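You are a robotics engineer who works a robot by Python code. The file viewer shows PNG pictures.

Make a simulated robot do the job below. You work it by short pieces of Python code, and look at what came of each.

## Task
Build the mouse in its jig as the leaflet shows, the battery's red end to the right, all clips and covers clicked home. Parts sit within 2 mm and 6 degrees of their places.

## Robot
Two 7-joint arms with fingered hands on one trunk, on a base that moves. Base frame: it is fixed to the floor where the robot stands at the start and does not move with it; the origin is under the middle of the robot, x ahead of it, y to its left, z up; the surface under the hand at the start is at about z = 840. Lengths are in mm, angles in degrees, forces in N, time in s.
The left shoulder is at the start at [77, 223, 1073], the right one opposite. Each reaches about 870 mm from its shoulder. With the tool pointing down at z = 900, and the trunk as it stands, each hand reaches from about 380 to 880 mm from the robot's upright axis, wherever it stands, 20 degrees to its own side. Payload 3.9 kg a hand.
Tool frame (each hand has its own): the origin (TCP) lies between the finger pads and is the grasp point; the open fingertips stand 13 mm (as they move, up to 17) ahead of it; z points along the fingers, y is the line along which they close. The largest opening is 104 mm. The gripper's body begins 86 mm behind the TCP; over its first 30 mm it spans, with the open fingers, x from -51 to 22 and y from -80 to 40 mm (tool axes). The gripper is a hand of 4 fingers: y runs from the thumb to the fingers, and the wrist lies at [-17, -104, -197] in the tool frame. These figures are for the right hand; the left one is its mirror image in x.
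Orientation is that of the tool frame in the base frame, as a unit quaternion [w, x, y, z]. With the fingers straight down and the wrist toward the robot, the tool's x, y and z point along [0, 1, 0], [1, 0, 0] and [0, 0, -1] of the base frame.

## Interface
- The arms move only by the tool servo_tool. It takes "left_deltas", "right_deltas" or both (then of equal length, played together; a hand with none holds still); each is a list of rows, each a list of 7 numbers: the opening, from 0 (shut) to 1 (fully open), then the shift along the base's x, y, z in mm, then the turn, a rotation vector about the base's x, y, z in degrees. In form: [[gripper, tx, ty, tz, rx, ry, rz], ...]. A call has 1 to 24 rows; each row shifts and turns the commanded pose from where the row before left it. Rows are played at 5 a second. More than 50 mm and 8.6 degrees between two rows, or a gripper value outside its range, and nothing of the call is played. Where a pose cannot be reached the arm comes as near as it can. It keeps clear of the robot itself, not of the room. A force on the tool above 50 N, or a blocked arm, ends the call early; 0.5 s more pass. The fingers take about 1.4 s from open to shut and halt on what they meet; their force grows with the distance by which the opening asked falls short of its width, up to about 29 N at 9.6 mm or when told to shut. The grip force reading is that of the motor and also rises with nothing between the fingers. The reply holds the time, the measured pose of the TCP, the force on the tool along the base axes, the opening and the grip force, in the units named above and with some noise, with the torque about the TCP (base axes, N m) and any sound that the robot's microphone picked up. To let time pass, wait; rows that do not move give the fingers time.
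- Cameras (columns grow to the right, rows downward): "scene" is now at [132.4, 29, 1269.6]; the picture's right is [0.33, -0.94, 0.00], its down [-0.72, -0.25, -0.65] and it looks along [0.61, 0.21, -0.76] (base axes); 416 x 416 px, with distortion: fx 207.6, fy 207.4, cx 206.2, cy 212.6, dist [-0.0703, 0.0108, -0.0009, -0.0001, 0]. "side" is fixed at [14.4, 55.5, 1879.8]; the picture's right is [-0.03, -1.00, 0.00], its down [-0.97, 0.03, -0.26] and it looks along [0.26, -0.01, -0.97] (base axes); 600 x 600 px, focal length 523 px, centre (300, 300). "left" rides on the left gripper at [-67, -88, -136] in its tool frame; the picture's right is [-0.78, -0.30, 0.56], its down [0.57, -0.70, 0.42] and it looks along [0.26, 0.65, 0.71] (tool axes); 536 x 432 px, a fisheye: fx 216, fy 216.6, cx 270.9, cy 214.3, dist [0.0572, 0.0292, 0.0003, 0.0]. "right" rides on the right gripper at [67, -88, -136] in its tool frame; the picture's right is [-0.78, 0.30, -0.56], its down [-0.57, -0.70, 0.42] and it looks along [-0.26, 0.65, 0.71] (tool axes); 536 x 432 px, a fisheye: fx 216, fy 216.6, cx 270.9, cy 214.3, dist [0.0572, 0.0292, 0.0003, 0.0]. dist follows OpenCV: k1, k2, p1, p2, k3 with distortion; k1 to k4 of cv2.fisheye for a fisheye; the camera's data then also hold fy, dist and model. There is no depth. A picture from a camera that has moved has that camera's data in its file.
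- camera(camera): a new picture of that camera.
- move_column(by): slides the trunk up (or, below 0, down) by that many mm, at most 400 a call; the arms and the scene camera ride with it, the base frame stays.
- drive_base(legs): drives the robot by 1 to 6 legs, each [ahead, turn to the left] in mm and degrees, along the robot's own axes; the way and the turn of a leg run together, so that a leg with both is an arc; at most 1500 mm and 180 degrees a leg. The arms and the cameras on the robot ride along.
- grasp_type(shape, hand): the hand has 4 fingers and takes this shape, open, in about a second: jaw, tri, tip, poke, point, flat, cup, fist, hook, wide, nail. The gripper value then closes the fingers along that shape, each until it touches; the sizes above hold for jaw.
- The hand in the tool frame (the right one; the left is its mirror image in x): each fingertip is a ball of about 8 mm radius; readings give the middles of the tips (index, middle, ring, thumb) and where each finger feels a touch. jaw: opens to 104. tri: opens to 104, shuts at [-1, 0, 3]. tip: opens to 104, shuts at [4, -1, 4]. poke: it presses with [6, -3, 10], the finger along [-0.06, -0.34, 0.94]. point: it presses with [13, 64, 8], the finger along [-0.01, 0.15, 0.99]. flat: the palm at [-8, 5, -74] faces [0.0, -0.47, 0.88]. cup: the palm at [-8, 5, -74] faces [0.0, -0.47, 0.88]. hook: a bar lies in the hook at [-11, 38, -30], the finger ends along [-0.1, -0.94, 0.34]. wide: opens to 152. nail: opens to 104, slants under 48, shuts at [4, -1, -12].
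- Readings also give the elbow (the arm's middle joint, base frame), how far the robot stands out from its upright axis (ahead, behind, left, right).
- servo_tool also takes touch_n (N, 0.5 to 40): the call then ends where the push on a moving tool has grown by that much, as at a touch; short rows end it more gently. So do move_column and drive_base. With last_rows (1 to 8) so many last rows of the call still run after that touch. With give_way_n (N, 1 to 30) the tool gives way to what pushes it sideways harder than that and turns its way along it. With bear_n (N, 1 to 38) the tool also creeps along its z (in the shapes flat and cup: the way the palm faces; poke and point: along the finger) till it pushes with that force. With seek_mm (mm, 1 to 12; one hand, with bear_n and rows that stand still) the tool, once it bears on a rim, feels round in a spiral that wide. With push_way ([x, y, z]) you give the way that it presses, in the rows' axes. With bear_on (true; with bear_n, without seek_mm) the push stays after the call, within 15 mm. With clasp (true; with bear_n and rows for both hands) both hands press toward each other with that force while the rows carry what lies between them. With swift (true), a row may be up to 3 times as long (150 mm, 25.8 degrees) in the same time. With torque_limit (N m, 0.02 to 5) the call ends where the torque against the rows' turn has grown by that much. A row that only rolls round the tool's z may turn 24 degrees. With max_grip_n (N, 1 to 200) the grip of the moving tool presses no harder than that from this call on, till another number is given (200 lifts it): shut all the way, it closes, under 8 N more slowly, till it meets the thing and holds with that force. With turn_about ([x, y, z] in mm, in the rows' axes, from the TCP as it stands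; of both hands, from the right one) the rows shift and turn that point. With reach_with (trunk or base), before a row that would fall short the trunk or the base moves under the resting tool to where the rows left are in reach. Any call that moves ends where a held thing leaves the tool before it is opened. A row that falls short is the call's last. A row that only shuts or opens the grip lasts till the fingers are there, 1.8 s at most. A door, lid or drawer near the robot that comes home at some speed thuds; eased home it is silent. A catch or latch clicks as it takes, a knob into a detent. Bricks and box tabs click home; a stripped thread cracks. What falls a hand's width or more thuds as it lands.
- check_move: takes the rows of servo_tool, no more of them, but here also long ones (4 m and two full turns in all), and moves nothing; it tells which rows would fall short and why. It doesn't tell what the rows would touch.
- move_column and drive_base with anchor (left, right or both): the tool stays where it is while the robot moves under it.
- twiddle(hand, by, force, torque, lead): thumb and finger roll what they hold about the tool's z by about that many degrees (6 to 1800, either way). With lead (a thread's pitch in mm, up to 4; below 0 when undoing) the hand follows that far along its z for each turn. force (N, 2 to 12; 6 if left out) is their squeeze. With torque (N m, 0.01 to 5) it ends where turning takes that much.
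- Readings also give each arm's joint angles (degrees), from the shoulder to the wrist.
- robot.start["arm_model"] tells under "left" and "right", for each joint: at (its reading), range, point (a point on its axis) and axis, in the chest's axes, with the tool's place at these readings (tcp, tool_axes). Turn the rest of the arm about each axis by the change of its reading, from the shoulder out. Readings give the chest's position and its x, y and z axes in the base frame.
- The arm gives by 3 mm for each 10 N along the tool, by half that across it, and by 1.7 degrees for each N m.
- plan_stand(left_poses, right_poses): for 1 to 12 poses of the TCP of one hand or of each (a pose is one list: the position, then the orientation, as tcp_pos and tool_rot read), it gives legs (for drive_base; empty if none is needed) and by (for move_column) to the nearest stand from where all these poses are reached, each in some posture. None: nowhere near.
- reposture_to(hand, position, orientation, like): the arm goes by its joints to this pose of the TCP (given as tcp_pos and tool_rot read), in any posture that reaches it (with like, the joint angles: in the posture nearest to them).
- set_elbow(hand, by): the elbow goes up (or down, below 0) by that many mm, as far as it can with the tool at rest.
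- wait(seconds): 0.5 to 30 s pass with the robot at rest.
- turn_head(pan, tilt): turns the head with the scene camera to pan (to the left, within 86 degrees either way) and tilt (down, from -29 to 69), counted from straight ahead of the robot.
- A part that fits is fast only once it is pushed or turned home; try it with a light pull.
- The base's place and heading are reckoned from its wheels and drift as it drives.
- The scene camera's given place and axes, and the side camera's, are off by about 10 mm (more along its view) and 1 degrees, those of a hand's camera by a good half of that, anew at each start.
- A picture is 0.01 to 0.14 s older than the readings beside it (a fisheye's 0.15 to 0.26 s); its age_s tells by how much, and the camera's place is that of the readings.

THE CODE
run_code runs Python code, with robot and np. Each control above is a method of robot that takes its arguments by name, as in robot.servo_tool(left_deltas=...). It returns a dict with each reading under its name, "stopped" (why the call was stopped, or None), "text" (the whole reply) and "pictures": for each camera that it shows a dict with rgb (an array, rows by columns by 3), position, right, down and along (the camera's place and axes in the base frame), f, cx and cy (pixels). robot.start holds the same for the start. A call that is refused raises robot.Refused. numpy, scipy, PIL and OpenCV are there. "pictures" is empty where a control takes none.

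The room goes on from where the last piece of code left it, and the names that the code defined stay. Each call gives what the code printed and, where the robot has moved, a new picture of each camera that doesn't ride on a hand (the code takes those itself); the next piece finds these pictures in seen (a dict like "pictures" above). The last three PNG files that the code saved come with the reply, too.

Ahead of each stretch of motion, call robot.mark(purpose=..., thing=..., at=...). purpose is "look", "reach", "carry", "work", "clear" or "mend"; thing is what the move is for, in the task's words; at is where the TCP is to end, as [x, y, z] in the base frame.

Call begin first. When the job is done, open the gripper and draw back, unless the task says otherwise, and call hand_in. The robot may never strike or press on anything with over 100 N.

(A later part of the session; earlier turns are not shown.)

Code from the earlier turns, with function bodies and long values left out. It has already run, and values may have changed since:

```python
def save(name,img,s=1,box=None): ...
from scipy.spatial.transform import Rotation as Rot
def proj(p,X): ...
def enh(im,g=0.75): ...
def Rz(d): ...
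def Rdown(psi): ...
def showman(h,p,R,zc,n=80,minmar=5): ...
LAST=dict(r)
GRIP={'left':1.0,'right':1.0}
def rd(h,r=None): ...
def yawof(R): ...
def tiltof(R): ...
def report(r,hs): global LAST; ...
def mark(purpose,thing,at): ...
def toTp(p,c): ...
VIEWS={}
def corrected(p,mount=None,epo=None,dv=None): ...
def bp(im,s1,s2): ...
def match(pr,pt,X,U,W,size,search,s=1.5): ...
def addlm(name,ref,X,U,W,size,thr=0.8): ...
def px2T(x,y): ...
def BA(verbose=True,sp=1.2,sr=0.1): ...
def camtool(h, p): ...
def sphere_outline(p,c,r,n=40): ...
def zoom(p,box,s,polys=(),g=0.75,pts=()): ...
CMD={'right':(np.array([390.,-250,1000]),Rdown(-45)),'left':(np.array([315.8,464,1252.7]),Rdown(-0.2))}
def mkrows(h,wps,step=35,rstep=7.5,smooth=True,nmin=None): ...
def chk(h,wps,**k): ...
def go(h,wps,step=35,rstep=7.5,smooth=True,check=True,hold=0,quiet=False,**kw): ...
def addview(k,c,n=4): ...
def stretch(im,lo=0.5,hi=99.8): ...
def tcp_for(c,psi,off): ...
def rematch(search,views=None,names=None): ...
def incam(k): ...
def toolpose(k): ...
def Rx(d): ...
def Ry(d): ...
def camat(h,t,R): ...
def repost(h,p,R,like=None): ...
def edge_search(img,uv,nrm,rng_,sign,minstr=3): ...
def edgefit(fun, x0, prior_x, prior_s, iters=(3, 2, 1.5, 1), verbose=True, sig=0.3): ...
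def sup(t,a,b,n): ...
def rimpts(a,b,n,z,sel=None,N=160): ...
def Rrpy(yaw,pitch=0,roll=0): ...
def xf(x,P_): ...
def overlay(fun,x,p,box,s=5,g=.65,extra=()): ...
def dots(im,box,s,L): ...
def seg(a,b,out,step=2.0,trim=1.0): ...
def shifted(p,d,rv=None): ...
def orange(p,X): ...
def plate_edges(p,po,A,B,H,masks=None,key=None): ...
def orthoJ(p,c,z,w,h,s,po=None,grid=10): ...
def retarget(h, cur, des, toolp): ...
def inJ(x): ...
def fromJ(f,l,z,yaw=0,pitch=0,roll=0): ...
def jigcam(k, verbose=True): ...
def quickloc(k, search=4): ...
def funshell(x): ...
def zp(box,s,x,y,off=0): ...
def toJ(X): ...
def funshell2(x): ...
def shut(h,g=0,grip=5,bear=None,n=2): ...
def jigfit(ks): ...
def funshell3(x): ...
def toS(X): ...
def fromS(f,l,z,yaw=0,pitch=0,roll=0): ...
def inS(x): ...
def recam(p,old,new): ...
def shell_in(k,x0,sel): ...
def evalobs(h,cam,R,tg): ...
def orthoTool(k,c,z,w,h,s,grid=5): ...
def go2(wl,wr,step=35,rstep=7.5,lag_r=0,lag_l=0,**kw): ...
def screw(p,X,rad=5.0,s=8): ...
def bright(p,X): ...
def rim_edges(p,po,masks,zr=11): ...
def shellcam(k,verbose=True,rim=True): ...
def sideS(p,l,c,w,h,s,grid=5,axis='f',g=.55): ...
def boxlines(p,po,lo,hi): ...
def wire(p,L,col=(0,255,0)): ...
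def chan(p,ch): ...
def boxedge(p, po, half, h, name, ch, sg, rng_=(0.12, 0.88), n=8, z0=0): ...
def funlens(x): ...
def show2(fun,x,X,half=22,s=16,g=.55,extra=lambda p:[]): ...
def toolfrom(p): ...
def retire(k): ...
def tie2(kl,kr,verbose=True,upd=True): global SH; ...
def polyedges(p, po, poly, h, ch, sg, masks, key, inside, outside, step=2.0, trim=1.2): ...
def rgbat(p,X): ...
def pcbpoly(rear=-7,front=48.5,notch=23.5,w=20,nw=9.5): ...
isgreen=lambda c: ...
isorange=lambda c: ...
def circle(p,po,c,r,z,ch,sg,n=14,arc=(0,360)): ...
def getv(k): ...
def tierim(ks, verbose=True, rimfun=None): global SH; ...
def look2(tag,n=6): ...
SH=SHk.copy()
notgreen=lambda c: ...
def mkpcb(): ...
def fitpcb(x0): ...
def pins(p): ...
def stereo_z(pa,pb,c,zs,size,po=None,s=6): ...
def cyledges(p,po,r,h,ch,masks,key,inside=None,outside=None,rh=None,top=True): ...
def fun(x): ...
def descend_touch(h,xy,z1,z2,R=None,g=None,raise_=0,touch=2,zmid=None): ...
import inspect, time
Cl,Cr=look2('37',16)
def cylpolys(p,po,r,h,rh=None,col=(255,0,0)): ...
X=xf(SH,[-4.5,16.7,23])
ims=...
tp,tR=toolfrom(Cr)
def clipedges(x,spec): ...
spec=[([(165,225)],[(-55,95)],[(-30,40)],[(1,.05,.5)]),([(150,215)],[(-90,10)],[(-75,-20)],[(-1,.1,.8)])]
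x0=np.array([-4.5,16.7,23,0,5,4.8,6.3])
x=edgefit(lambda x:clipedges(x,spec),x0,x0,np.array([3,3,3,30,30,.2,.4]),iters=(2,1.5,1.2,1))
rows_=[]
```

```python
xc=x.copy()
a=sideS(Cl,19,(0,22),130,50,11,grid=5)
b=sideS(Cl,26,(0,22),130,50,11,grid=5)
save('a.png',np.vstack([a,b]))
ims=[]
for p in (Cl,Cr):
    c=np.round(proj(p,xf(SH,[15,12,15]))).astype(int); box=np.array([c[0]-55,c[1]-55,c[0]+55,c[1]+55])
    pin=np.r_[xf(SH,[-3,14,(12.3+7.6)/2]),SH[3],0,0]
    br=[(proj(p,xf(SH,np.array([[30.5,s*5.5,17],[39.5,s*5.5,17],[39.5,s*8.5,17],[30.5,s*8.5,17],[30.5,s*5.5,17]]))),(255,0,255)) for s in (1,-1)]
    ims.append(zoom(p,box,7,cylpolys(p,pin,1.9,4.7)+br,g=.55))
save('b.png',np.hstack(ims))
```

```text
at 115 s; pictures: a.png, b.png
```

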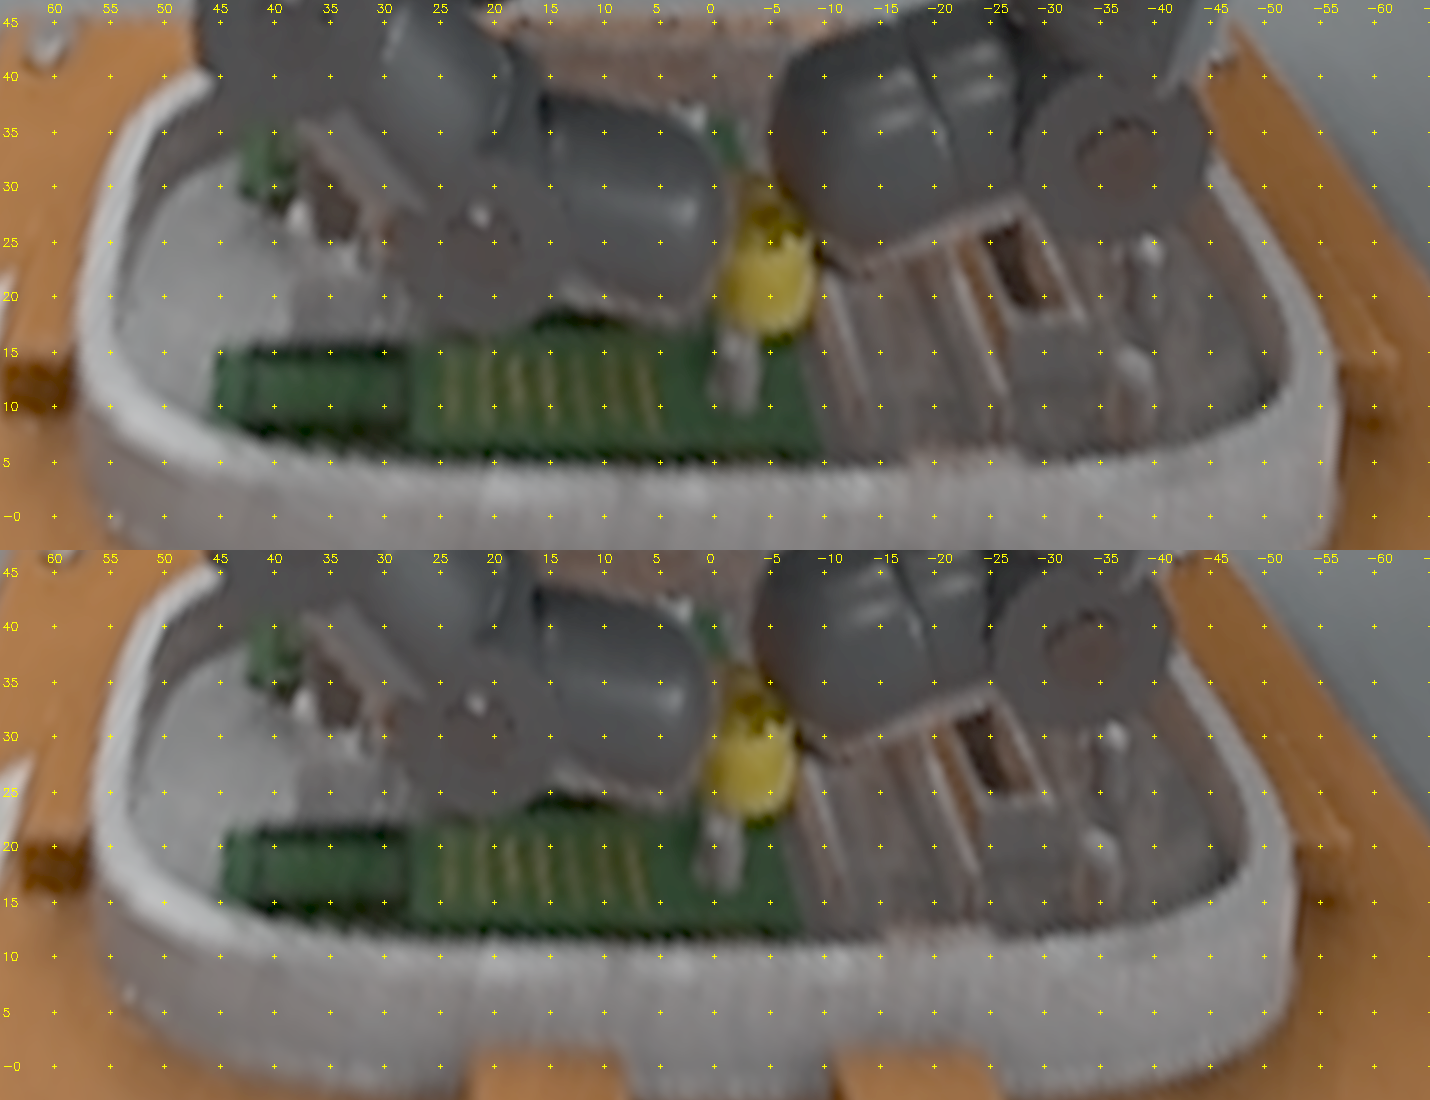

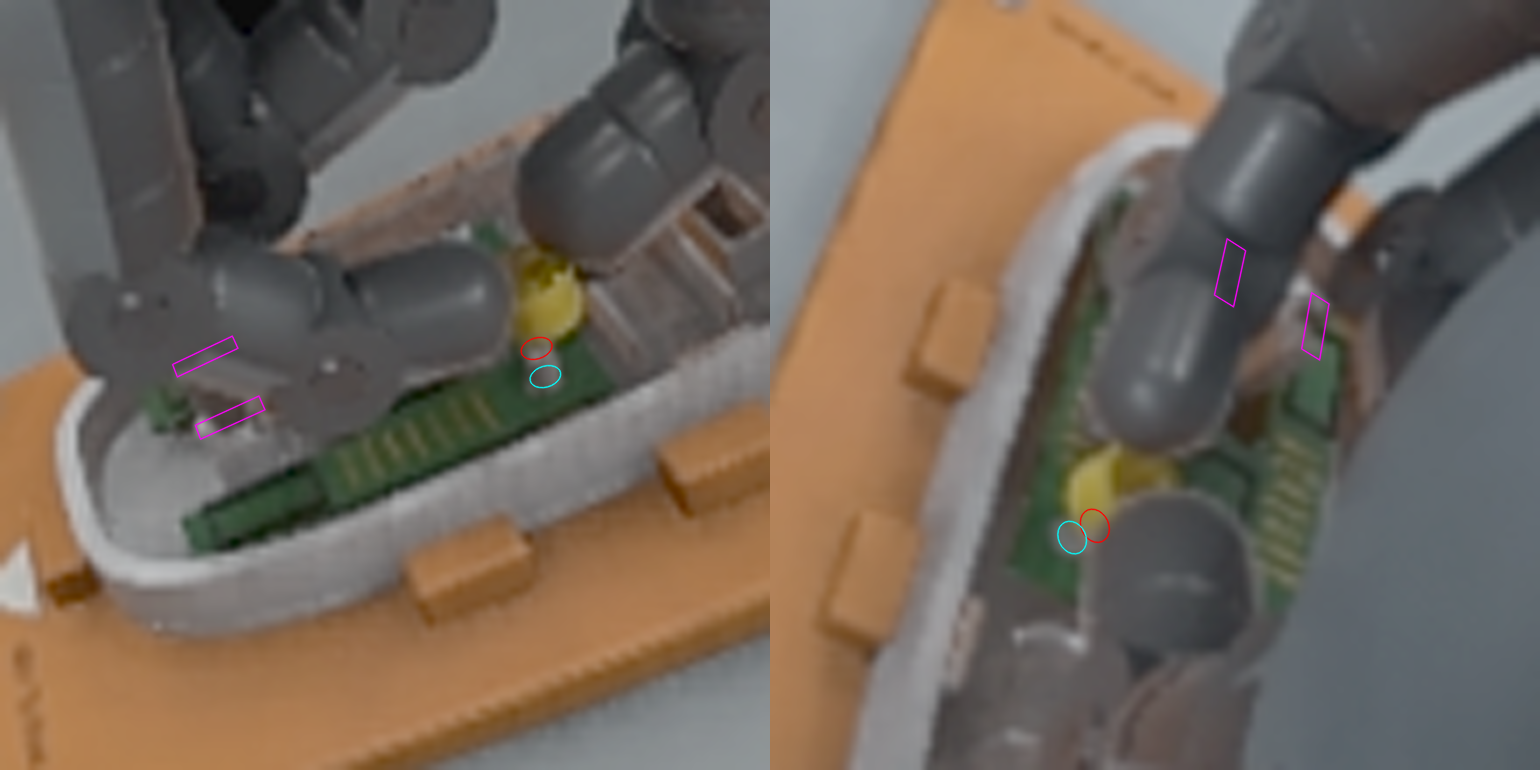

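```python
cur=np.r_[xf(SH,xc[:3]),SH[3],xc[3],xc[4]+1.5]
des=fromS(-3,14,12.3+1.6+3.2)
tp,tR=toolfrom(Cr)
p,R=retarget('right',cur,des,tp); print(p,yawof(R),tiltof(R))
mark('carry','yellow clip',p-[0,0,6])
go('right',[(p,R,None,3)],hold=3,touch_n=2)
Cl,Cr=look2('38',10)
X=xf(SH,[-3,14,16])
x0=np.array([-3,14,17.1,0,0,4.85,6.5])
x=edgefit(lambda x:clipedges(x,spec),x0,x0,np.array([3,3,3,10,10,.1,.15]),iters=(2,1.5,1.2,1)); xc=x.copy()
def showclip(x,pin=(-3,14)):
    rows_=[]
    for p in (Cl,Cr):
        c=np.round(proj(p,xf(SH,x[:3]-[0,0,2]))).astype(int); box=np.array([c[0]-15,c[1]-15,c[0]+15,c[1]+15]); po=np.r_[xf(SH,x[:3]),SH[3],x[3],x[4]]
        pn=np.r_[xf(SH,[*pin,(12.3+7.6)/2]),SH[3],0,0]
        rows_.append(np.hstack([zoom(p,box,14,g=.6),zoom(p,box,14,cylpolys(p,po,x[5],x[6],2.1),g=.6),zoom(p,box,14,cylpolys(p,pn,1.9,4.7),g=.6)]))
    save('a.png',np.vstack(rows_))
showclip(x)
```

```text
[345.62124548  43.90730594 859.32049774] -3.799083388293018 [ 2.56 -4.4 ]
right t=116.1 p=[344.9  45.  860. ] cam-p=[344.7  47.4 860.9] yaw -3.7 tilt [ 2.63 -4.17] F=[ 0.2 -0.2 -0.5] M=[0.03 0.02 0.  ] w=3.6 gf=4.6 q [ 41  58 -71 136  15 -90  88] elb [ 124 -285 1044] chest z 1160.8
  >> left_mean force: [0.16, -0.19, -0.3]
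  >> right_mean force: [-0.13, -0.18, 0.02]
  >> right_touch: [[5.0, 1.8, -6.5], -, -, [3.1, -7.7, -7.6]]
  >> right joints allow a turn about the tool's z of: [30.0, -270.0]
   cmd [345.6  43.9 859.3] out [403.0, 496.0]
l38 dv [-1.21  0.58  0.36  0.03  0.01  0.01] 12 ['sFL', 'tNR']
r38 dv [-0.99 -1.05  0.29 -0.06 -0.04 -0.02] 28 ['sNL', 'tNR']
tie [[0.05, 0.18, -0.64], [-0.07, 0.0, -0.21]] [31, 25, 92, 23, 45, 92] shell [ 0.34 -0.61  0.84  0.08]
x [-3.17 14.94 17.78 -4.67  1.7   4.89  6.59] 
sd [0.14 0.21 0.23 3.26 1.57 0.08 0.13]
edges [(5, 5, 0.13), (12, 12, 0.14), (5, 5, 0.45), (4, 4, 0.08), (4, 5, 0.11), (8, 8, 0.12), (4, 4, 0.09), (4, 4, 0.23)]
at 116 s; pictures: scene, side, a.png
```

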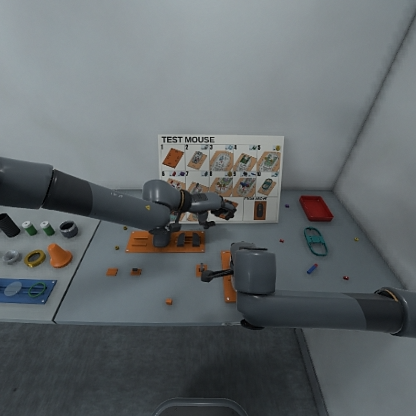

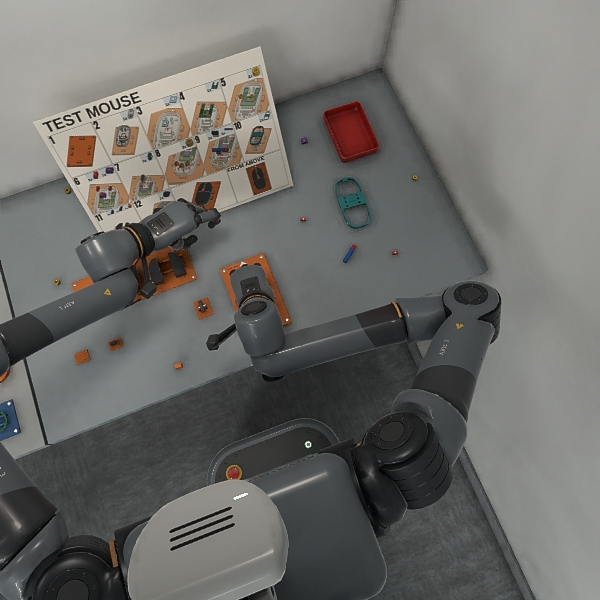

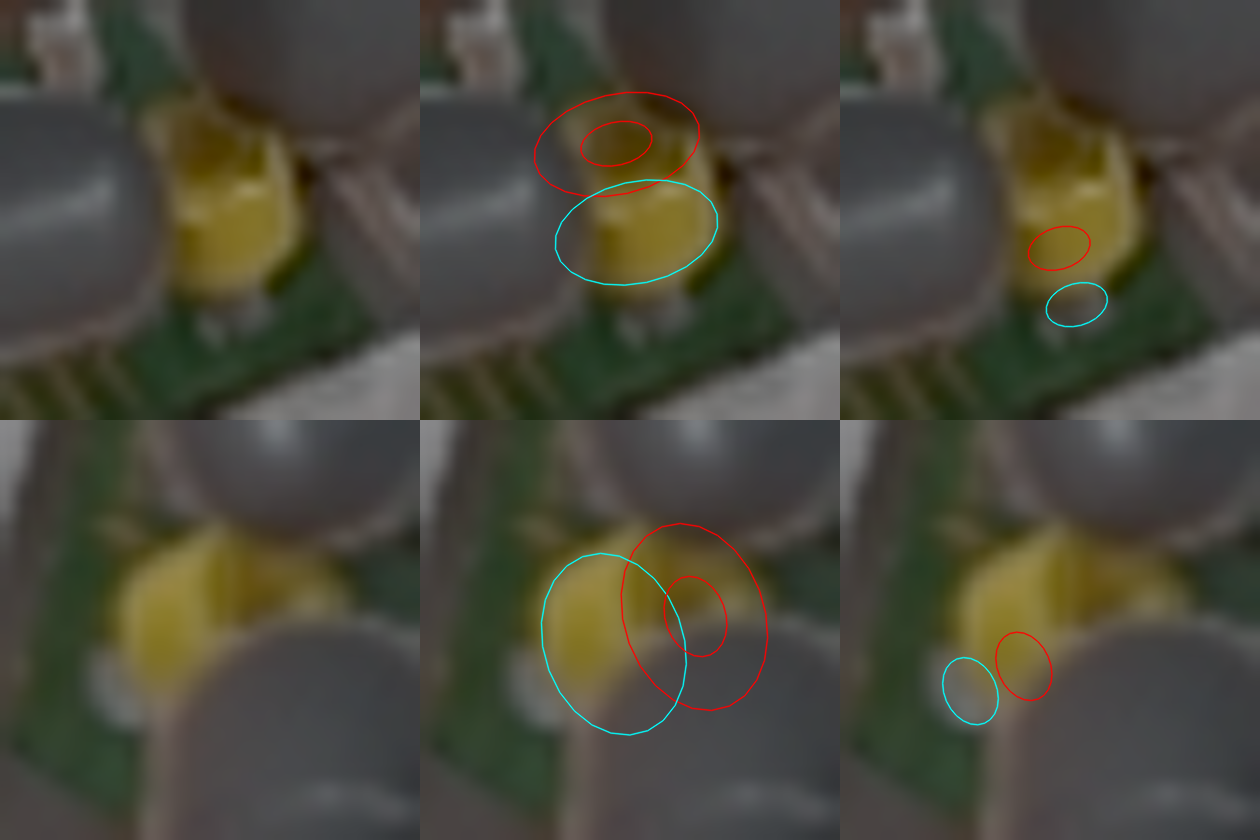

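```python
c=CMD['right'][0].copy(); z_hover=rd('right')[0][2]
mark('carry','yellow clip',c+[0.2,-0.8,-7])
r=go('right',[(c+[0.2,-0.8,-1],None,None,1.5),(c+[0.2,-0.8,-9.5],None,None,1.0)],smooth=False,touch_n=2)
print(rd('right')[0][2]-z_hover)
cxy=c[:2]+[0.2,-0.8]
time.sleep(.3)
Cl,Cr=look2('39',10)
x0=xc.copy(); x0[2]+=rd('right')[0][2]-z_hover; x0[1]-=.8; x0[3:5]=0
x=edgefit(lambda x:clipedges(x,spec),x0,x0,np.array([3,3,3,10,10,.1,.15]),iters=(2,1.5,1.2,1)); showclip(x)
```

```text
right t=118.2 p=[344.4  43.5 854.8] cam-p=[343.6  45.8 855.7] yaw -3.8 tilt [ 2.59 -4.3 ] F=[0.1 0.3 0.6] M=[-0.02 -0.    0.05] w=3.0 gf=5.4 q [ 40  58 -71 136  14 -89  88] elb [ 121 -286 1046] chest z 1160.8
  >> right_touch: [[5.0, 2.0, -6.3], -, -, [2.7, -6.0, -7.5]]
  >> right joints allow a turn about the tool's z of: [30.0, -270.0]
  >> heard: snap
  >> stopped in row 8 (right hand): the force on the tool changed by as much as was asked; the commanded pose now lies on the row's line, as far along as the tool got
  STOPPED: stopped in row 8 (right hand): the force on the tool changed by as much as was asked; the commanded pose now lies on the row's line, as far along as the tool got
   cmd [344.4  43.5 854.8] out [403.0, 496.0]
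-5.2000000000000455
l39 dv [-1.28  0.42  0.29  0.03  0.01  0.  ] 12 ['sFL', 'tNR']
r39 dv [-0.2  -0.9  -0.13  0.05  0.01  0.01] 25 ['sNL', 'tNR']
tie [[0.65, 0.79, -0.54], [0.55, 0.42, -0.5]] [27, 17, 66, 23, 38, 95] shell [-0.27 -1.2   0.84 -0.02]
x [-3.18 14.14 11.27 -3.52  3.94  4.93  6.66] 
sd [0.12 0.2  0.21 2.79 1.49 0.08 0.12]
edges [(5, 5, 0.13), (12, 12, 0.04), (4, 5, 0.06), (4, 4, 0.08), (4, 5, 0.25), (8, 8, 0.01), (4, 4, 0.15), (4, 4, 0.07)]
at 118 s; pictures: scene, side, a.png
```

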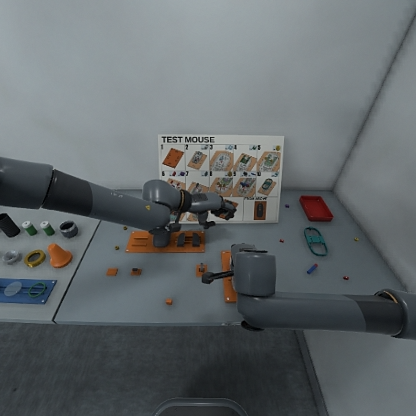

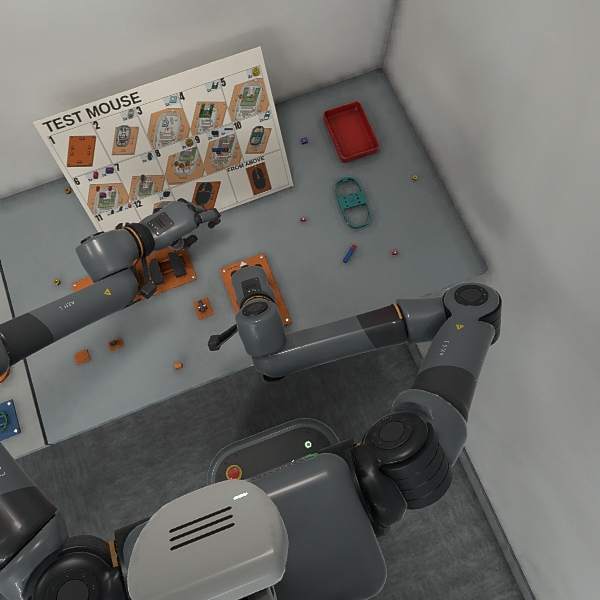

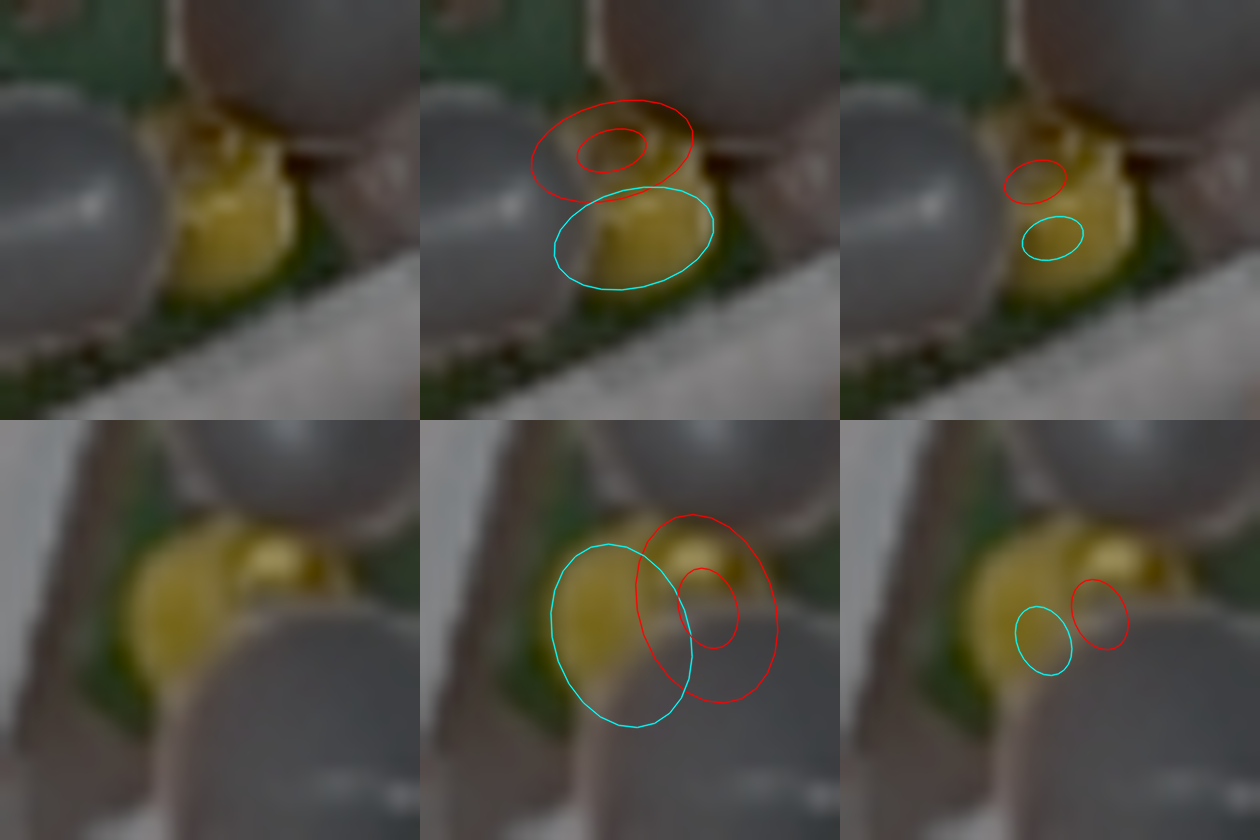

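```python
mark('work','yellow clip',CMD['right'][0]-[0,0,1])
z0=rd('right')[0][2]
r=robot.servo_tool(right_deltas=[[0,0,0,-1,0,0,0]]*3,touch_n=4); report(r,['right']); print('sank',rd('right')[0][2]-z0)
CMD['right']=(np.r_[cxy,rd('right')[0][2]],CMD['right'][1])
def leanR(yaw,lean,skew=15):
    a=np.radians(yaw+skew); return Rot.from_rotvec(-np.radians(lean)*np.array([np.cos(a),np.sin(a),0])).as_matrix()@Rdown(yaw)
RB=leanR(-5,14); print('tool z',RB[:,2])
cB=np.array([477.6,-385,840.3])
pB=tcp_for(cB+[0,0,1.5],RB,(4.2,-1.5,-4.6)); print(pB)
c=CMD['right'][0]
wps=[(c+[0,0,12],None,0.07,6),(c+[5,-20,40],None,0.12),(pB+[-10,40,50],RB,0.2),(pB+[0,0,22],RB,0.2)]
chk('right',wps)
showman('right',pB,RB,1160.8)
showman('right',pB+[0,0,22],RB,1160.8)
```

```text
right t=119.6 p=[344.8  43.6 854.5] cam-p=[344.   45.7 855.4] yaw -3.7 tilt [ 2.6  -4.29] F=[0.4 0.4 1.6] M=[ 0.    0.03 -0.05] w=3.0 gf=5.1 q [ 40  58 -71 136  14 -89  88] elb [ 123 -285 1045] chest z 1160.8
  >> right_touch: [[5.2, 0.8, -6.9], -, -, [2.8, -8.1, -7.3]]
  >> right joints allow a turn about the tool's z of: [30.0, -270.0]
  >> stopped in row 3 (right hand): the force on the tool changed by as much as was asked; the commanded pose now lies on the row's line, as far along as the tool got
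  STOPPED: stopped in row 3 (right hand): the force on the tool changed by as much as was asked; the commanded pose now lies on the row's line, as far along as the tool got
sank -0.2999999999999545
tool z [ 0.0420093  -0.23824656 -0.97029573]
[ 478.89855236 -390.28065251  838.4120108 ]
18 rows: every row is in reach
   mar 39 [  69   92 -108   93   36  -21   67] elb [  67 -342 1210] minv -364 maxv -151
   mar 50 [ 41  91 -73  94  42 -29  52] elb [  46 -352 1173] minv -364 maxv -156
   mar 51 [ 23  85 -47  93  44 -35  42] elb [  31 -354 1135] minv -364 maxv -158
   mar 52 [ 11  73 -23  92  41 -45  28] elb [  17 -343 1072] minv -364 maxv -155
   mar 54 [  9  50  -1  90  31 -59   8] elb [  23 -292  982] minv -364 maxv -139
   mar 42 [ 20  19  26  87  10 -71 -21] elb [  87 -171  919] minv -364 maxv -99
   mar 25 [ 38   2  51  84  -9 -72 -43] elb [157 -86 946] minv -364 maxv -70
   mar 20 [ 66  -3  88  81 -30 -64 -67] elb [ 229  -35 1040] minv -364 maxv -34
   mar 25 [ 82   2 111  78 -43 -56 -81] elb [ 257  -37 1116] minv -364 maxv -37
   mar  6 [  10   52   12   77 -137   57  166] elb [  26 -301  994] minv -364 maxv -140
   mar  8 [  16   29   34   80 -156   67  148] elb [  58 -223  933] minv -364 maxv -114
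   mar  9 [ 71  -3 111  91 155  63  87] elb [ 235  -28 1054] minv -364 maxv -27
   mar  6 [  97   90 -141   93   31  -15   80] elb [  81 -328 1253] minv -364 maxv -144
   mar 38 [  73   94 -109   96   41  -23   62] elb [  59 -343 1221] minv -364 maxv -151
   mar 48 [ 40  93 -68  96  46 -31  48] elb [  39 -353 1180] minv -364 maxv -156
   mar 49 [ 23  88 -45  95  47 -37  40] elb [  28 -355 1147] minv -364 maxv -158
   mar 50 [ 11  76 -23  94  44 -47  28] elb [  16 -348 1087] minv -364 maxv -156
   mar 51 [ 10  47   3  92  30 -64   5] elb [  30 -284  974] minv -364 maxv -136
   mar 40 [ 23  17  29  89   8 -74 -23] elb [ 100 -163  923] minv -364 maxv -96
   mar 22 [ 48  -1  62  85 -17 -73 -51] elb [189 -62 977] minv -364 maxv -61
   mar 20 [ 70  -3  91  82 -34 -65 -69] elb [ 238  -31 1060] minv -364 maxv -31
   mar 19 [ 96  11 128  78 -57 -48 -90] elb [ 265  -57 1194] minv -364 maxv -55
   mar  5 [  10   53   13   78 -137   60  167] elb [  28 -305 1000] minv -364 maxv -141
   mar 10 [ 95   8 137  95 142  51  66] elb [ 264  -40 1175] minv -364 maxv -40
at 120 s; pictures: scene, side
```

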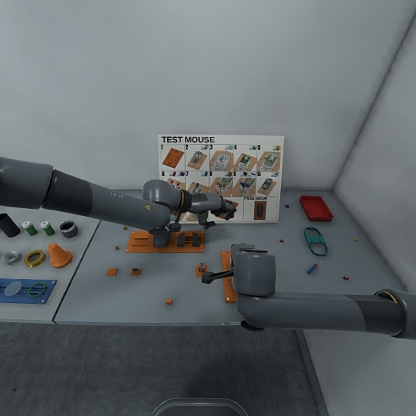

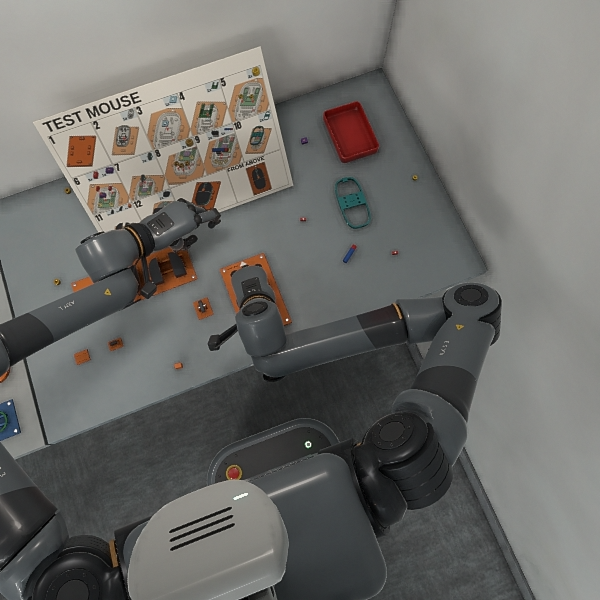

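```python
c=CMD['right'][0].copy()
mark('clear','yellow clip',c+[0,0,14])
rows=[[0.065,0,0,0,0,0,0],[0.065,0,0,4,0,0,0],[0.065,0,0,10,0,0,0]]
r=robot.servo_tool(right_deltas=rows); GRIP['right']=0.065; CMD['right']=(c+[0,0,14],CMD['right'][1]); report(r,['right'])
mark('reach','yellow clip',pB+[0,0,20])
wps=[(c+[5,-20,42],None,0.1),(pB+[-10,40,50],RB,0.15),(pB+[0,0,20],RB,0.15,20)]
go('right',wps,hold=2)
p=addview('r40','right',8); quickloc('r40'); p=corrected(VIEWS['r40']); retire('r40')
q=addview('l40','left',8); quickloc('l40'); q=corrected(VIEWS['l40']); retire('l40')
c_=np.round(proj(p,cB+[0,0,4])).astype(int); box=np.array([c_[0]-35,c_[1]-35,c_[0]+35,c_[1]+35])
a=zoom(p,box,10,cylpolys(p,np.r_[cB[:2],841.7+3.25,0,0,0],4.85,6.5,2.1),g=.65)
c_=np.round(proj(q,xf(SH,[0,5,8]))).astype(int); box=np.array([c_[0]-35,c_[1]-35,c_[0]+35,c_[1]+35])
b=zoom(q,box,10,cylpolys(q,fromS(-3,14,7.6+3.25),4.85,6.5,2.1),g=.65)
save('a.png',np.hstack([a,b])); save('b.png',enh(p['rgb'],.7),2)
```

```text
right t=120.7 p=[343.6  43.7 868.2] cam-p=[342.8  45.7 869.4] yaw -3.7 tilt [ 2.73 -4.26] F=[0.5 0.  0. ] M=[-0.    0.02 -0.01] w=6.2 gf=0.0 q [ 41  58 -70 137  16 -90  88] elb [ 128 -285 1049] chest z 1160.8
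  >> right joints allow a turn about the tool's z of: [30.0, -270.0]
right t=124.7 p=[ 478.5 -390.   858.1] cam-p=[ 477.  -386.8  858.3] yaw -4.9 tilt [  2.18 -13.64] F=[ 0.4  0.4 -0.3] M=[ 0.02 -0.02  0.01] w=15.4 gf=0.1 q [ 33  90 -58  96  47 -34  45] elb [  32 -354 1165] chest z 1160.3
  >> left_mean force: [0.31, 0.17, -0.28]
  >> right_mean force: [0.42, -0.19, -0.01]
  >> right joints allow a turn about the tool's z of: [150.0, -10.0]
   cmd [ 478.9 -390.3  858.4] out [403.0, 575.0]
r40 dv [-0.16 -1.76 -0.22  0.02  0.01 -0.08] 3 ['frplate', 'clipB', 'frplate2']
l40 dv [-1.32  0.4   0.59  0.02  0.04 -0.02] 13 ['jT', 'sFL', 'tNR']
at 125 s; pictures: scene, side, a.png, b.png
```

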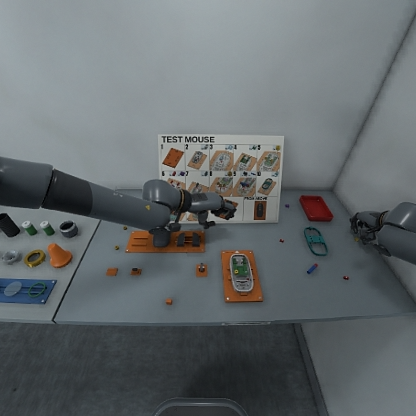

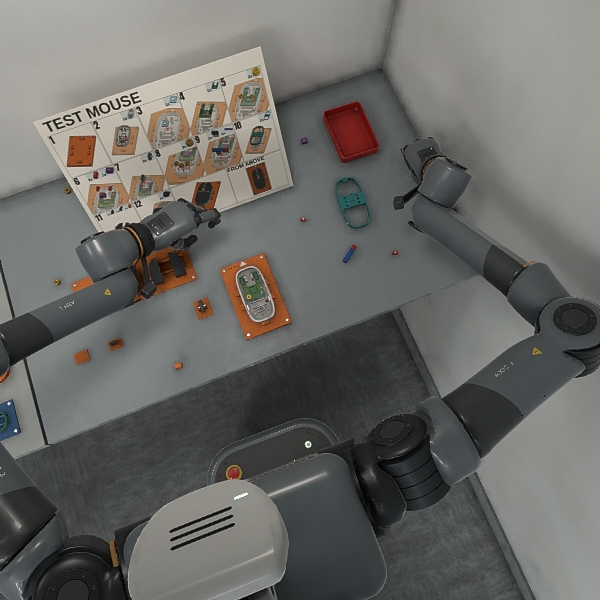

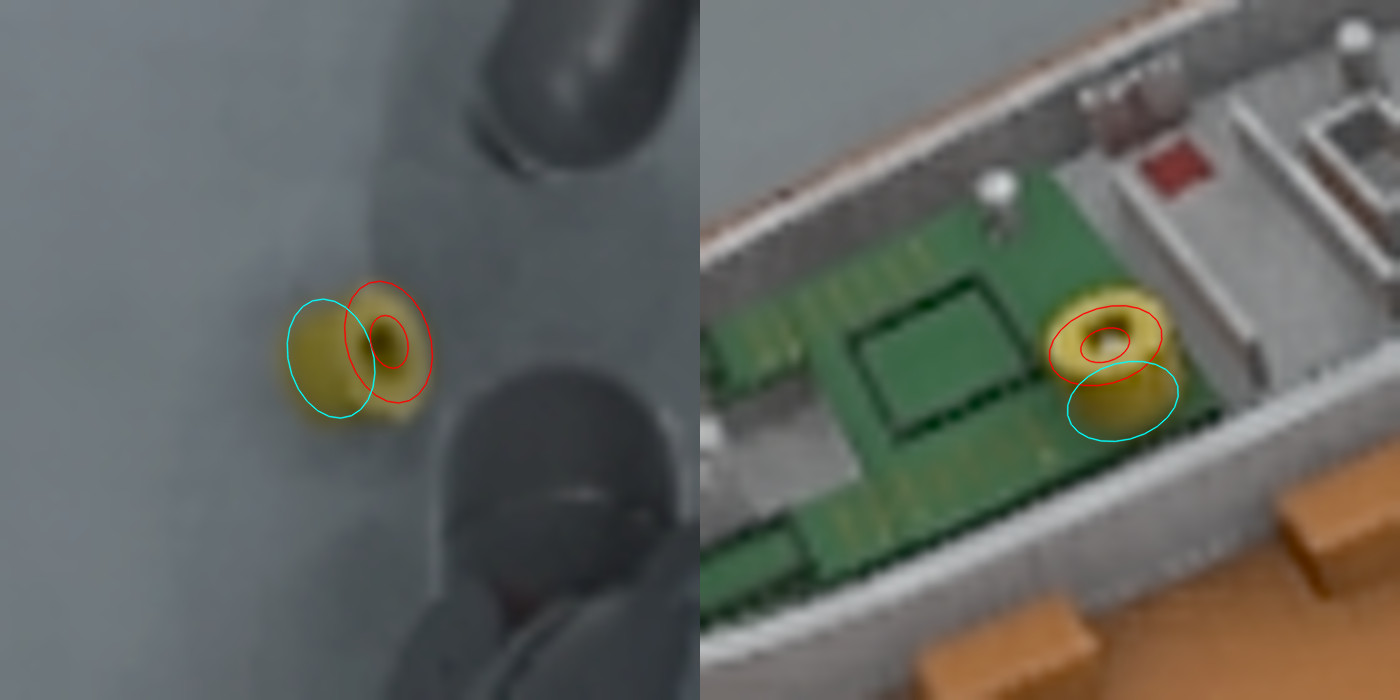

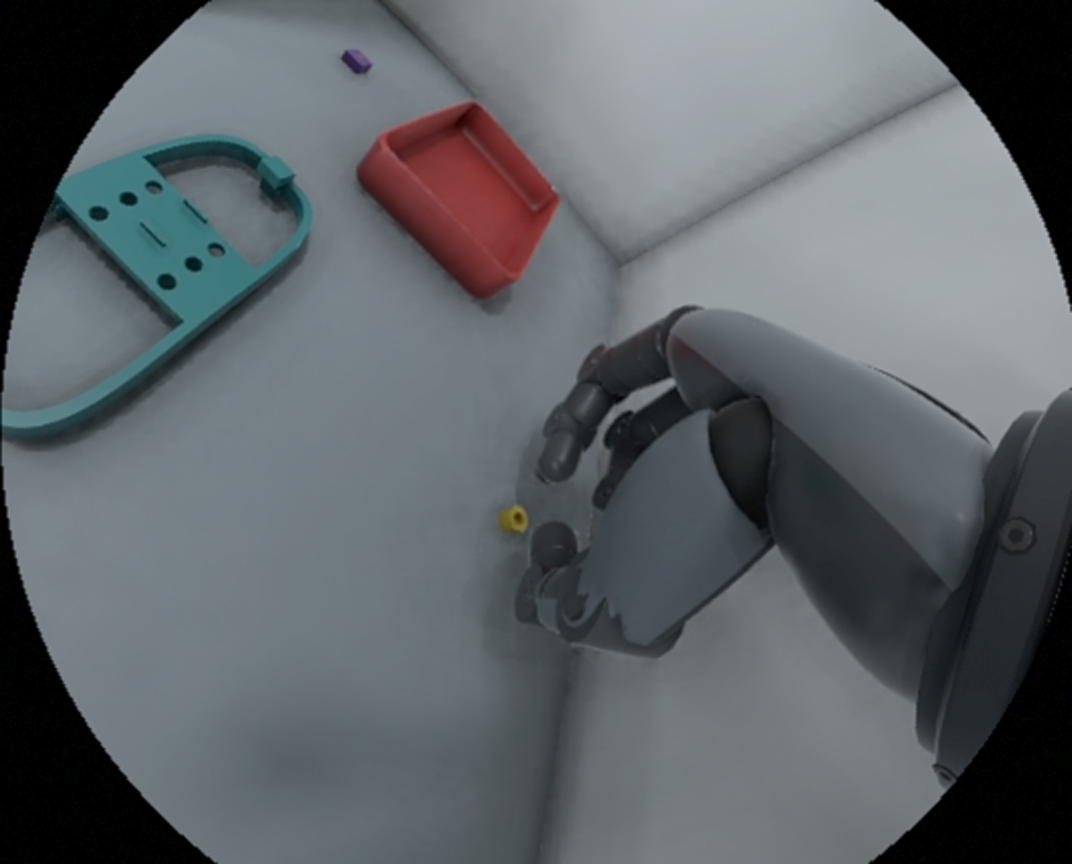

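```python
def fitclip(p,c,z=841.7,free_z=False):
    masks={}
    yel=lambda v:(v[:,0]+v[:,1])/2-v[:,2]>15
    gry=lambda v:((v[:,0]+v[:,1])/2-v[:,2]<10)&(v.mean(1)>45)
    def fun(x):
        po=np.r_[x[:2],z,0,0,0]; cam=p['position']-po[:3]; az=np.degrees(np.arctan2(cam[1],cam[0]))
        return [circle(p,po,(0,0),5.2+x[2],6.3,'w',-1,12,(az+90,az+280)),circle(p,po,(0,0),4.8+x[2],0,'w',-1,12,(az-85,az+95))]
    x0=np.r_[c[:2],0]; x=edgefit(fun,x0,x0,np.array([3,3,.3]),iters=(2.5,1.5,1)); return x,fun
x,fun=fitclip(p,cB)
tp,tR=toolfrom(p); print('tool',tp,'cmd',CMD['right'][0],'rd',rd('right')[0])
want=tcp_for(np.r_[x[:2],841.7+1.5],tR,(4.2,-1.5,-5.5)); d=want-tp; print('d',d)
c_=np.round(proj(p,cB+[0,0,4])).astype(int); box=np.array([c_[0]-20,c_[1]-20,c_[0]+20,c_[1]+20])
a=overlay(fun,x,p,box,14)
tgt=CMD['right'][0]+d
mark('reach','yellow clip',tgt)
r=descend_touch('right',tgt[:2],tgt[2]+2,tgt[2]-4,raise_=1.0,touch=2)
time.sleep(.3)
p=addview('r41','right',8); retire('r41'); tp,tR=toolfrom(p)
def toolpt(p,X):
    tp,tR=toolfrom(p); return proj(p,tp+np.asarray(X)@tR.T)
pc=tp+tR@[4.2,-1.5,-5.5]; print('pinch',pc)
c_=np.round(proj(p,pc)).astype(int); box=np.array([c_[0]-20,c_[1]-20,c_[0]+20,c_[1]+20])
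b=zoom(p,box,14,cylpolys(p,np.r_[pc[:2],pc[2]-1.5+3.25,0,0,0],4.85,6.5,2.1),g=.6)
save('a.png',np.hstack([a,b]))
```

```text
x [ 476.58 -384.72   -0.2 ] 
sd [0.12 0.13 0.08]
edges [(12, 12, 0.12), (12, 12, 0.02)]
tool [ 476.73209104 -388.64265482  858.03647741] cmd [ 478.89855236 -390.28065251  858.4120108 ] rd [ 478.50148136 -389.96742471  858.1       ]
d [  1.13220086  -1.56897066 -19.11831669]
right t=127.4 p=[ 478.2 -392.2  839.1] cam-p=[ 476.9 -389.8  838.9] yaw -5.0 tilt [  2.3  -13.75] F=[ 0.6 -0.7  0.7] M=[ 0.01 -0.03  0.04] w=16.1 gf=0.1 q [ 31  88 -58  93  44 -33  46] elb [  38 -354 1153] chest z 1160.3
  >> right_touch: [-, -, -, [5.7, -11.6, -3.8]]
  >> right joints allow a turn about the tool's z of: [140.0, -10.0]
  >> a touch in row 8; it went on from row 9
pinch [ 475.58917105 -384.32318831  843.1556197 ]
at 127 s; pictures: scene, side, a.png
```

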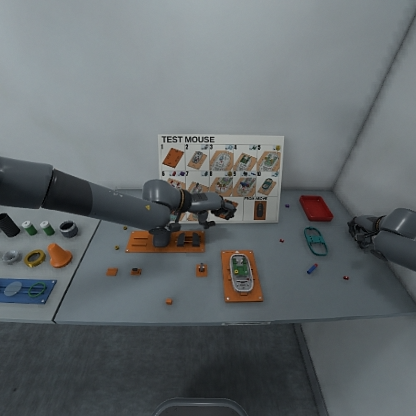

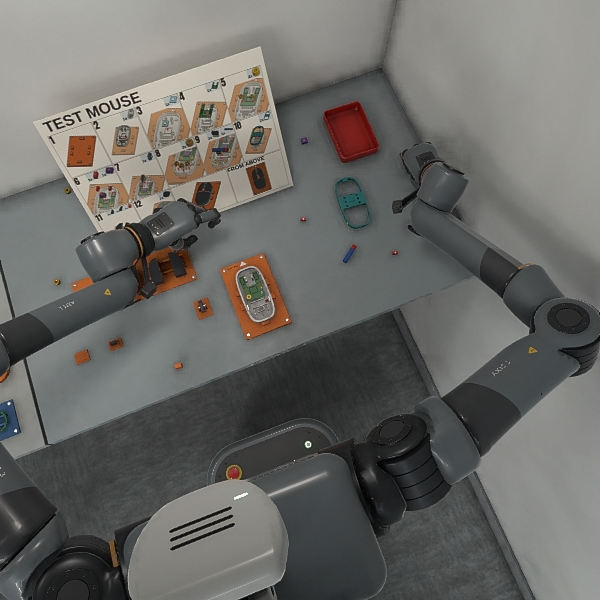

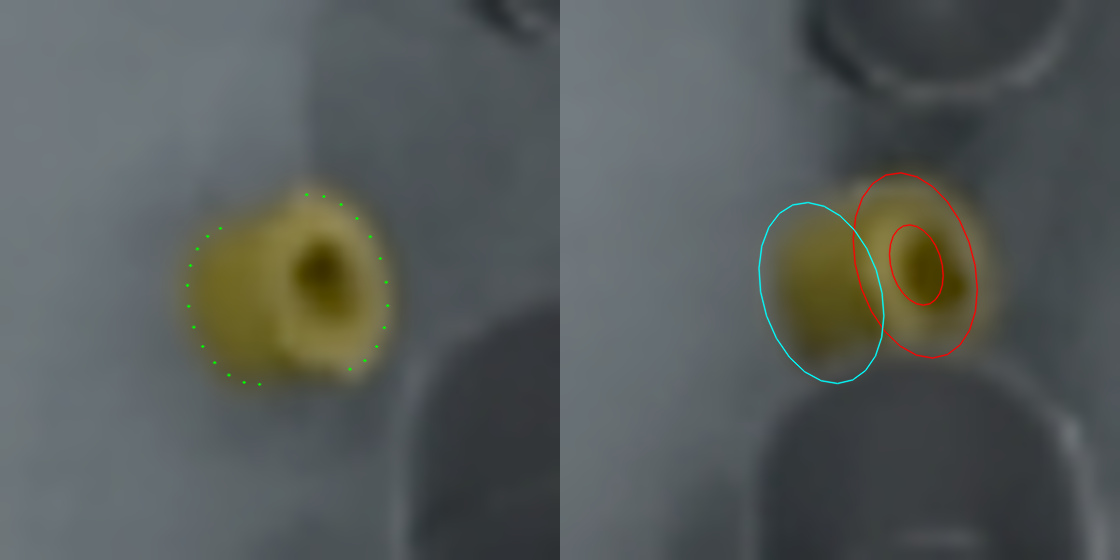

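```python
r=robot.servo_tool(right_deltas=[[0.15,0,0,1.5,0,0,0],[0,0,0,0,0,0,0],[0,0,0,0,0,0,0]],max_grip_n=5); GRIP['right']=0; report(r,['right'])
CMD['right']=(CMD['right'][0]+[0,0,1.5],CMD['right'][1])
print(r['right_fingertips'])
time.sleep(.3)
p=addview('r42','right',8); retire('r42'); tp,tR=toolfrom(p)
pc=tp+tR@[4.2,-1.5,-5.5]; print('pinch',pc)
c_=np.round(proj(p,pc)).astype(int); box=np.array([c_[0]-20,c_[1]-20,c_[0]+20,c_[1]+20])
b=zoom(p,box,14,cylpolys(p,np.r_[pc[:2],pc[2]-1.8+3.25,0,0,0],4.85,6.5,2.1),g=.6)
save('a.png',np.hstack([zoom(p,box,14,g=.6),b]))
Rp=Rz(-3)@CMD['right'][1]
pP=tcp_for(xf(SH,[-3,-14,12.3+6+1.8]),Rp,(4.2,-2.3,-5.5))+[1.2,-1.2,-1.0]; print(pP)
c=CMD['right'][0]
wps=[(c+[0,1,16],None,None,8),(c+[-15,50,55],None),(pP+[5,-50,35],Rp),(pP,Rp,None,15)]
chk('right',wps)
```

```text
right t=129.1 p=[ 477.5 -392.9  841.3] cam-p=[ 477.8 -389.9  840.3] yaw -4.9 tilt [  2.26 -13.64] F=[0.3 0.1 1.1] M=[ 0.02 -0.05  0.01] w=3.9 gf=4.8 q [ 32  88 -58  94  44 -33  46] elb [  37 -352 1156] chest z 1160.3
  >> left_mean force: [0.01, 0.0, -0.06]
  >> right_mean force: [-0.25, -0.23, 0.72]
  >> right_touch: [[4.6, 3.1, -5.8], -, -, [2.2, -7.1, -6.2]]
  >> right joints allow a turn about the tool's z of: [140.0, -10.0]
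[[8.0, 7.5, -12.2], [-10.9, -3.1, -53.3], [-29.4, -6.8, -59.8], [-0.2, -11.1, -13.0]]
pinch [ 476.48973746 -384.41895456  844.60327202]
[344.81020938  14.26015487 864.00177858]
21 rows: every row is in reach
at 129 s; pictures: scene, side, a.png
```

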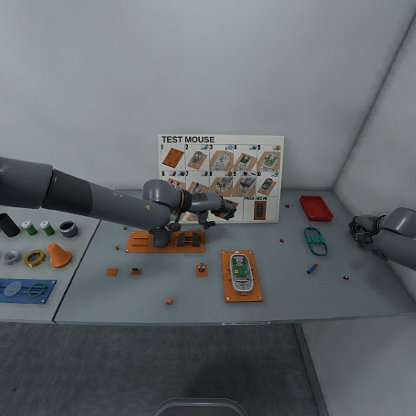

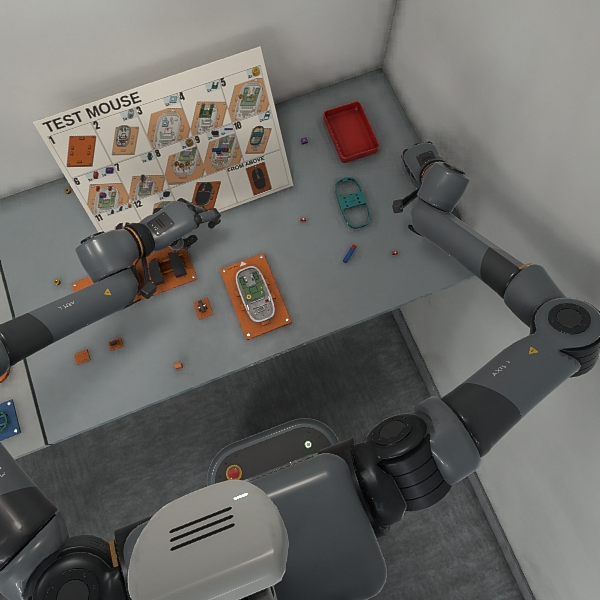

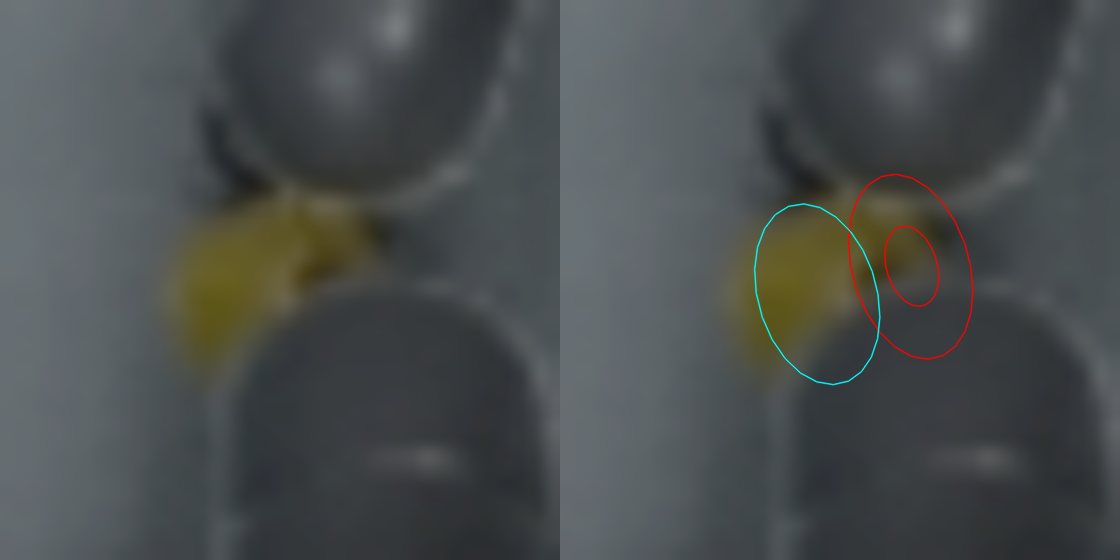

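```python
mark('carry','yellow clip',pP)
go('right',wps,hold=3)
Cl,Cr=look2('43',10)
tp,tR=toolfrom(Cr); pc=toS(tp+tR@[4.2,-2.0,-5.5]); print(pc)
x0=np.r_[pc+[0,0,0.6],0,0,4.9,6.6]
specB=[([(165,225)],[(-55,95)],[(-30,40)],[(1,.05,.5)]),([(160,205)],[(-90,20)],[],[(-1,.1,.6)])]
x=edgefit(lambda x:clipedges(x,specB),x0,x0,np.array([3,3,3,10,10,.1,.15]),iters=(2.5,1.5,1.2,1)); xc=x.copy(); showclip(x,(-3,-14))
```

```text
right t=134.3 p=[344.6  15.5 863.8] cam-p=[343.   15.  863.2] yaw -7.9 tilt [  1.52 -13.78] F=[-1.1 -1.1 -0.1] M=[ 0.02 -0.03 -0.01] w=3.6 gf=5.1 q [  41   55  -71  135   14 -101   85] elb [ 133 -276 1042] chest z 1160.0
  >> left_mean force: [-0.24, -0.02, -0.05]
  >> right_mean force: [0.18, 0.31, -0.05]
  >> right_touch: [[5.3, 3.2, -6.3], -, -, [1.8, -7.0, -5.8]]
  >> right joints allow a turn about the tool's z of: [20.0, -260.0]
   cmd [344.8  14.3 864. ] out [403.0, 487.0]
l43 dv [-1.25  0.52  0.23  0.03  0.01  0.01] 12 ['sFL', 'tNR']
r43 dv [-0.15  0.7   0.42 -0.02  0.13  0.42] 22 ['swB', 'sNL', 'tNR']
tie [[0.18, 0.2, -0.48], [0.04, -0.29, -0.35]] [49, 66, 117, 35, 71, 109] shell [-0.38 -1.16  0.84  0.06]
[ -2.97 -13.61  18.3 ]
x [ -2.2  -15.    16.73   1.22   5.01   4.87   6.64] 
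sd [0.14 0.31 0.27 3.45 2.31 0.09 0.13]
edges [(5, 5, 0.02), (12, 12, 0.1), (5, 5, 0.77), (4, 4, 0.06), (1, 3, 0.87), (9, 9, 0.11), (4, 4, 0.12)]
at 134 s; pictures: scene, side, a.png
```

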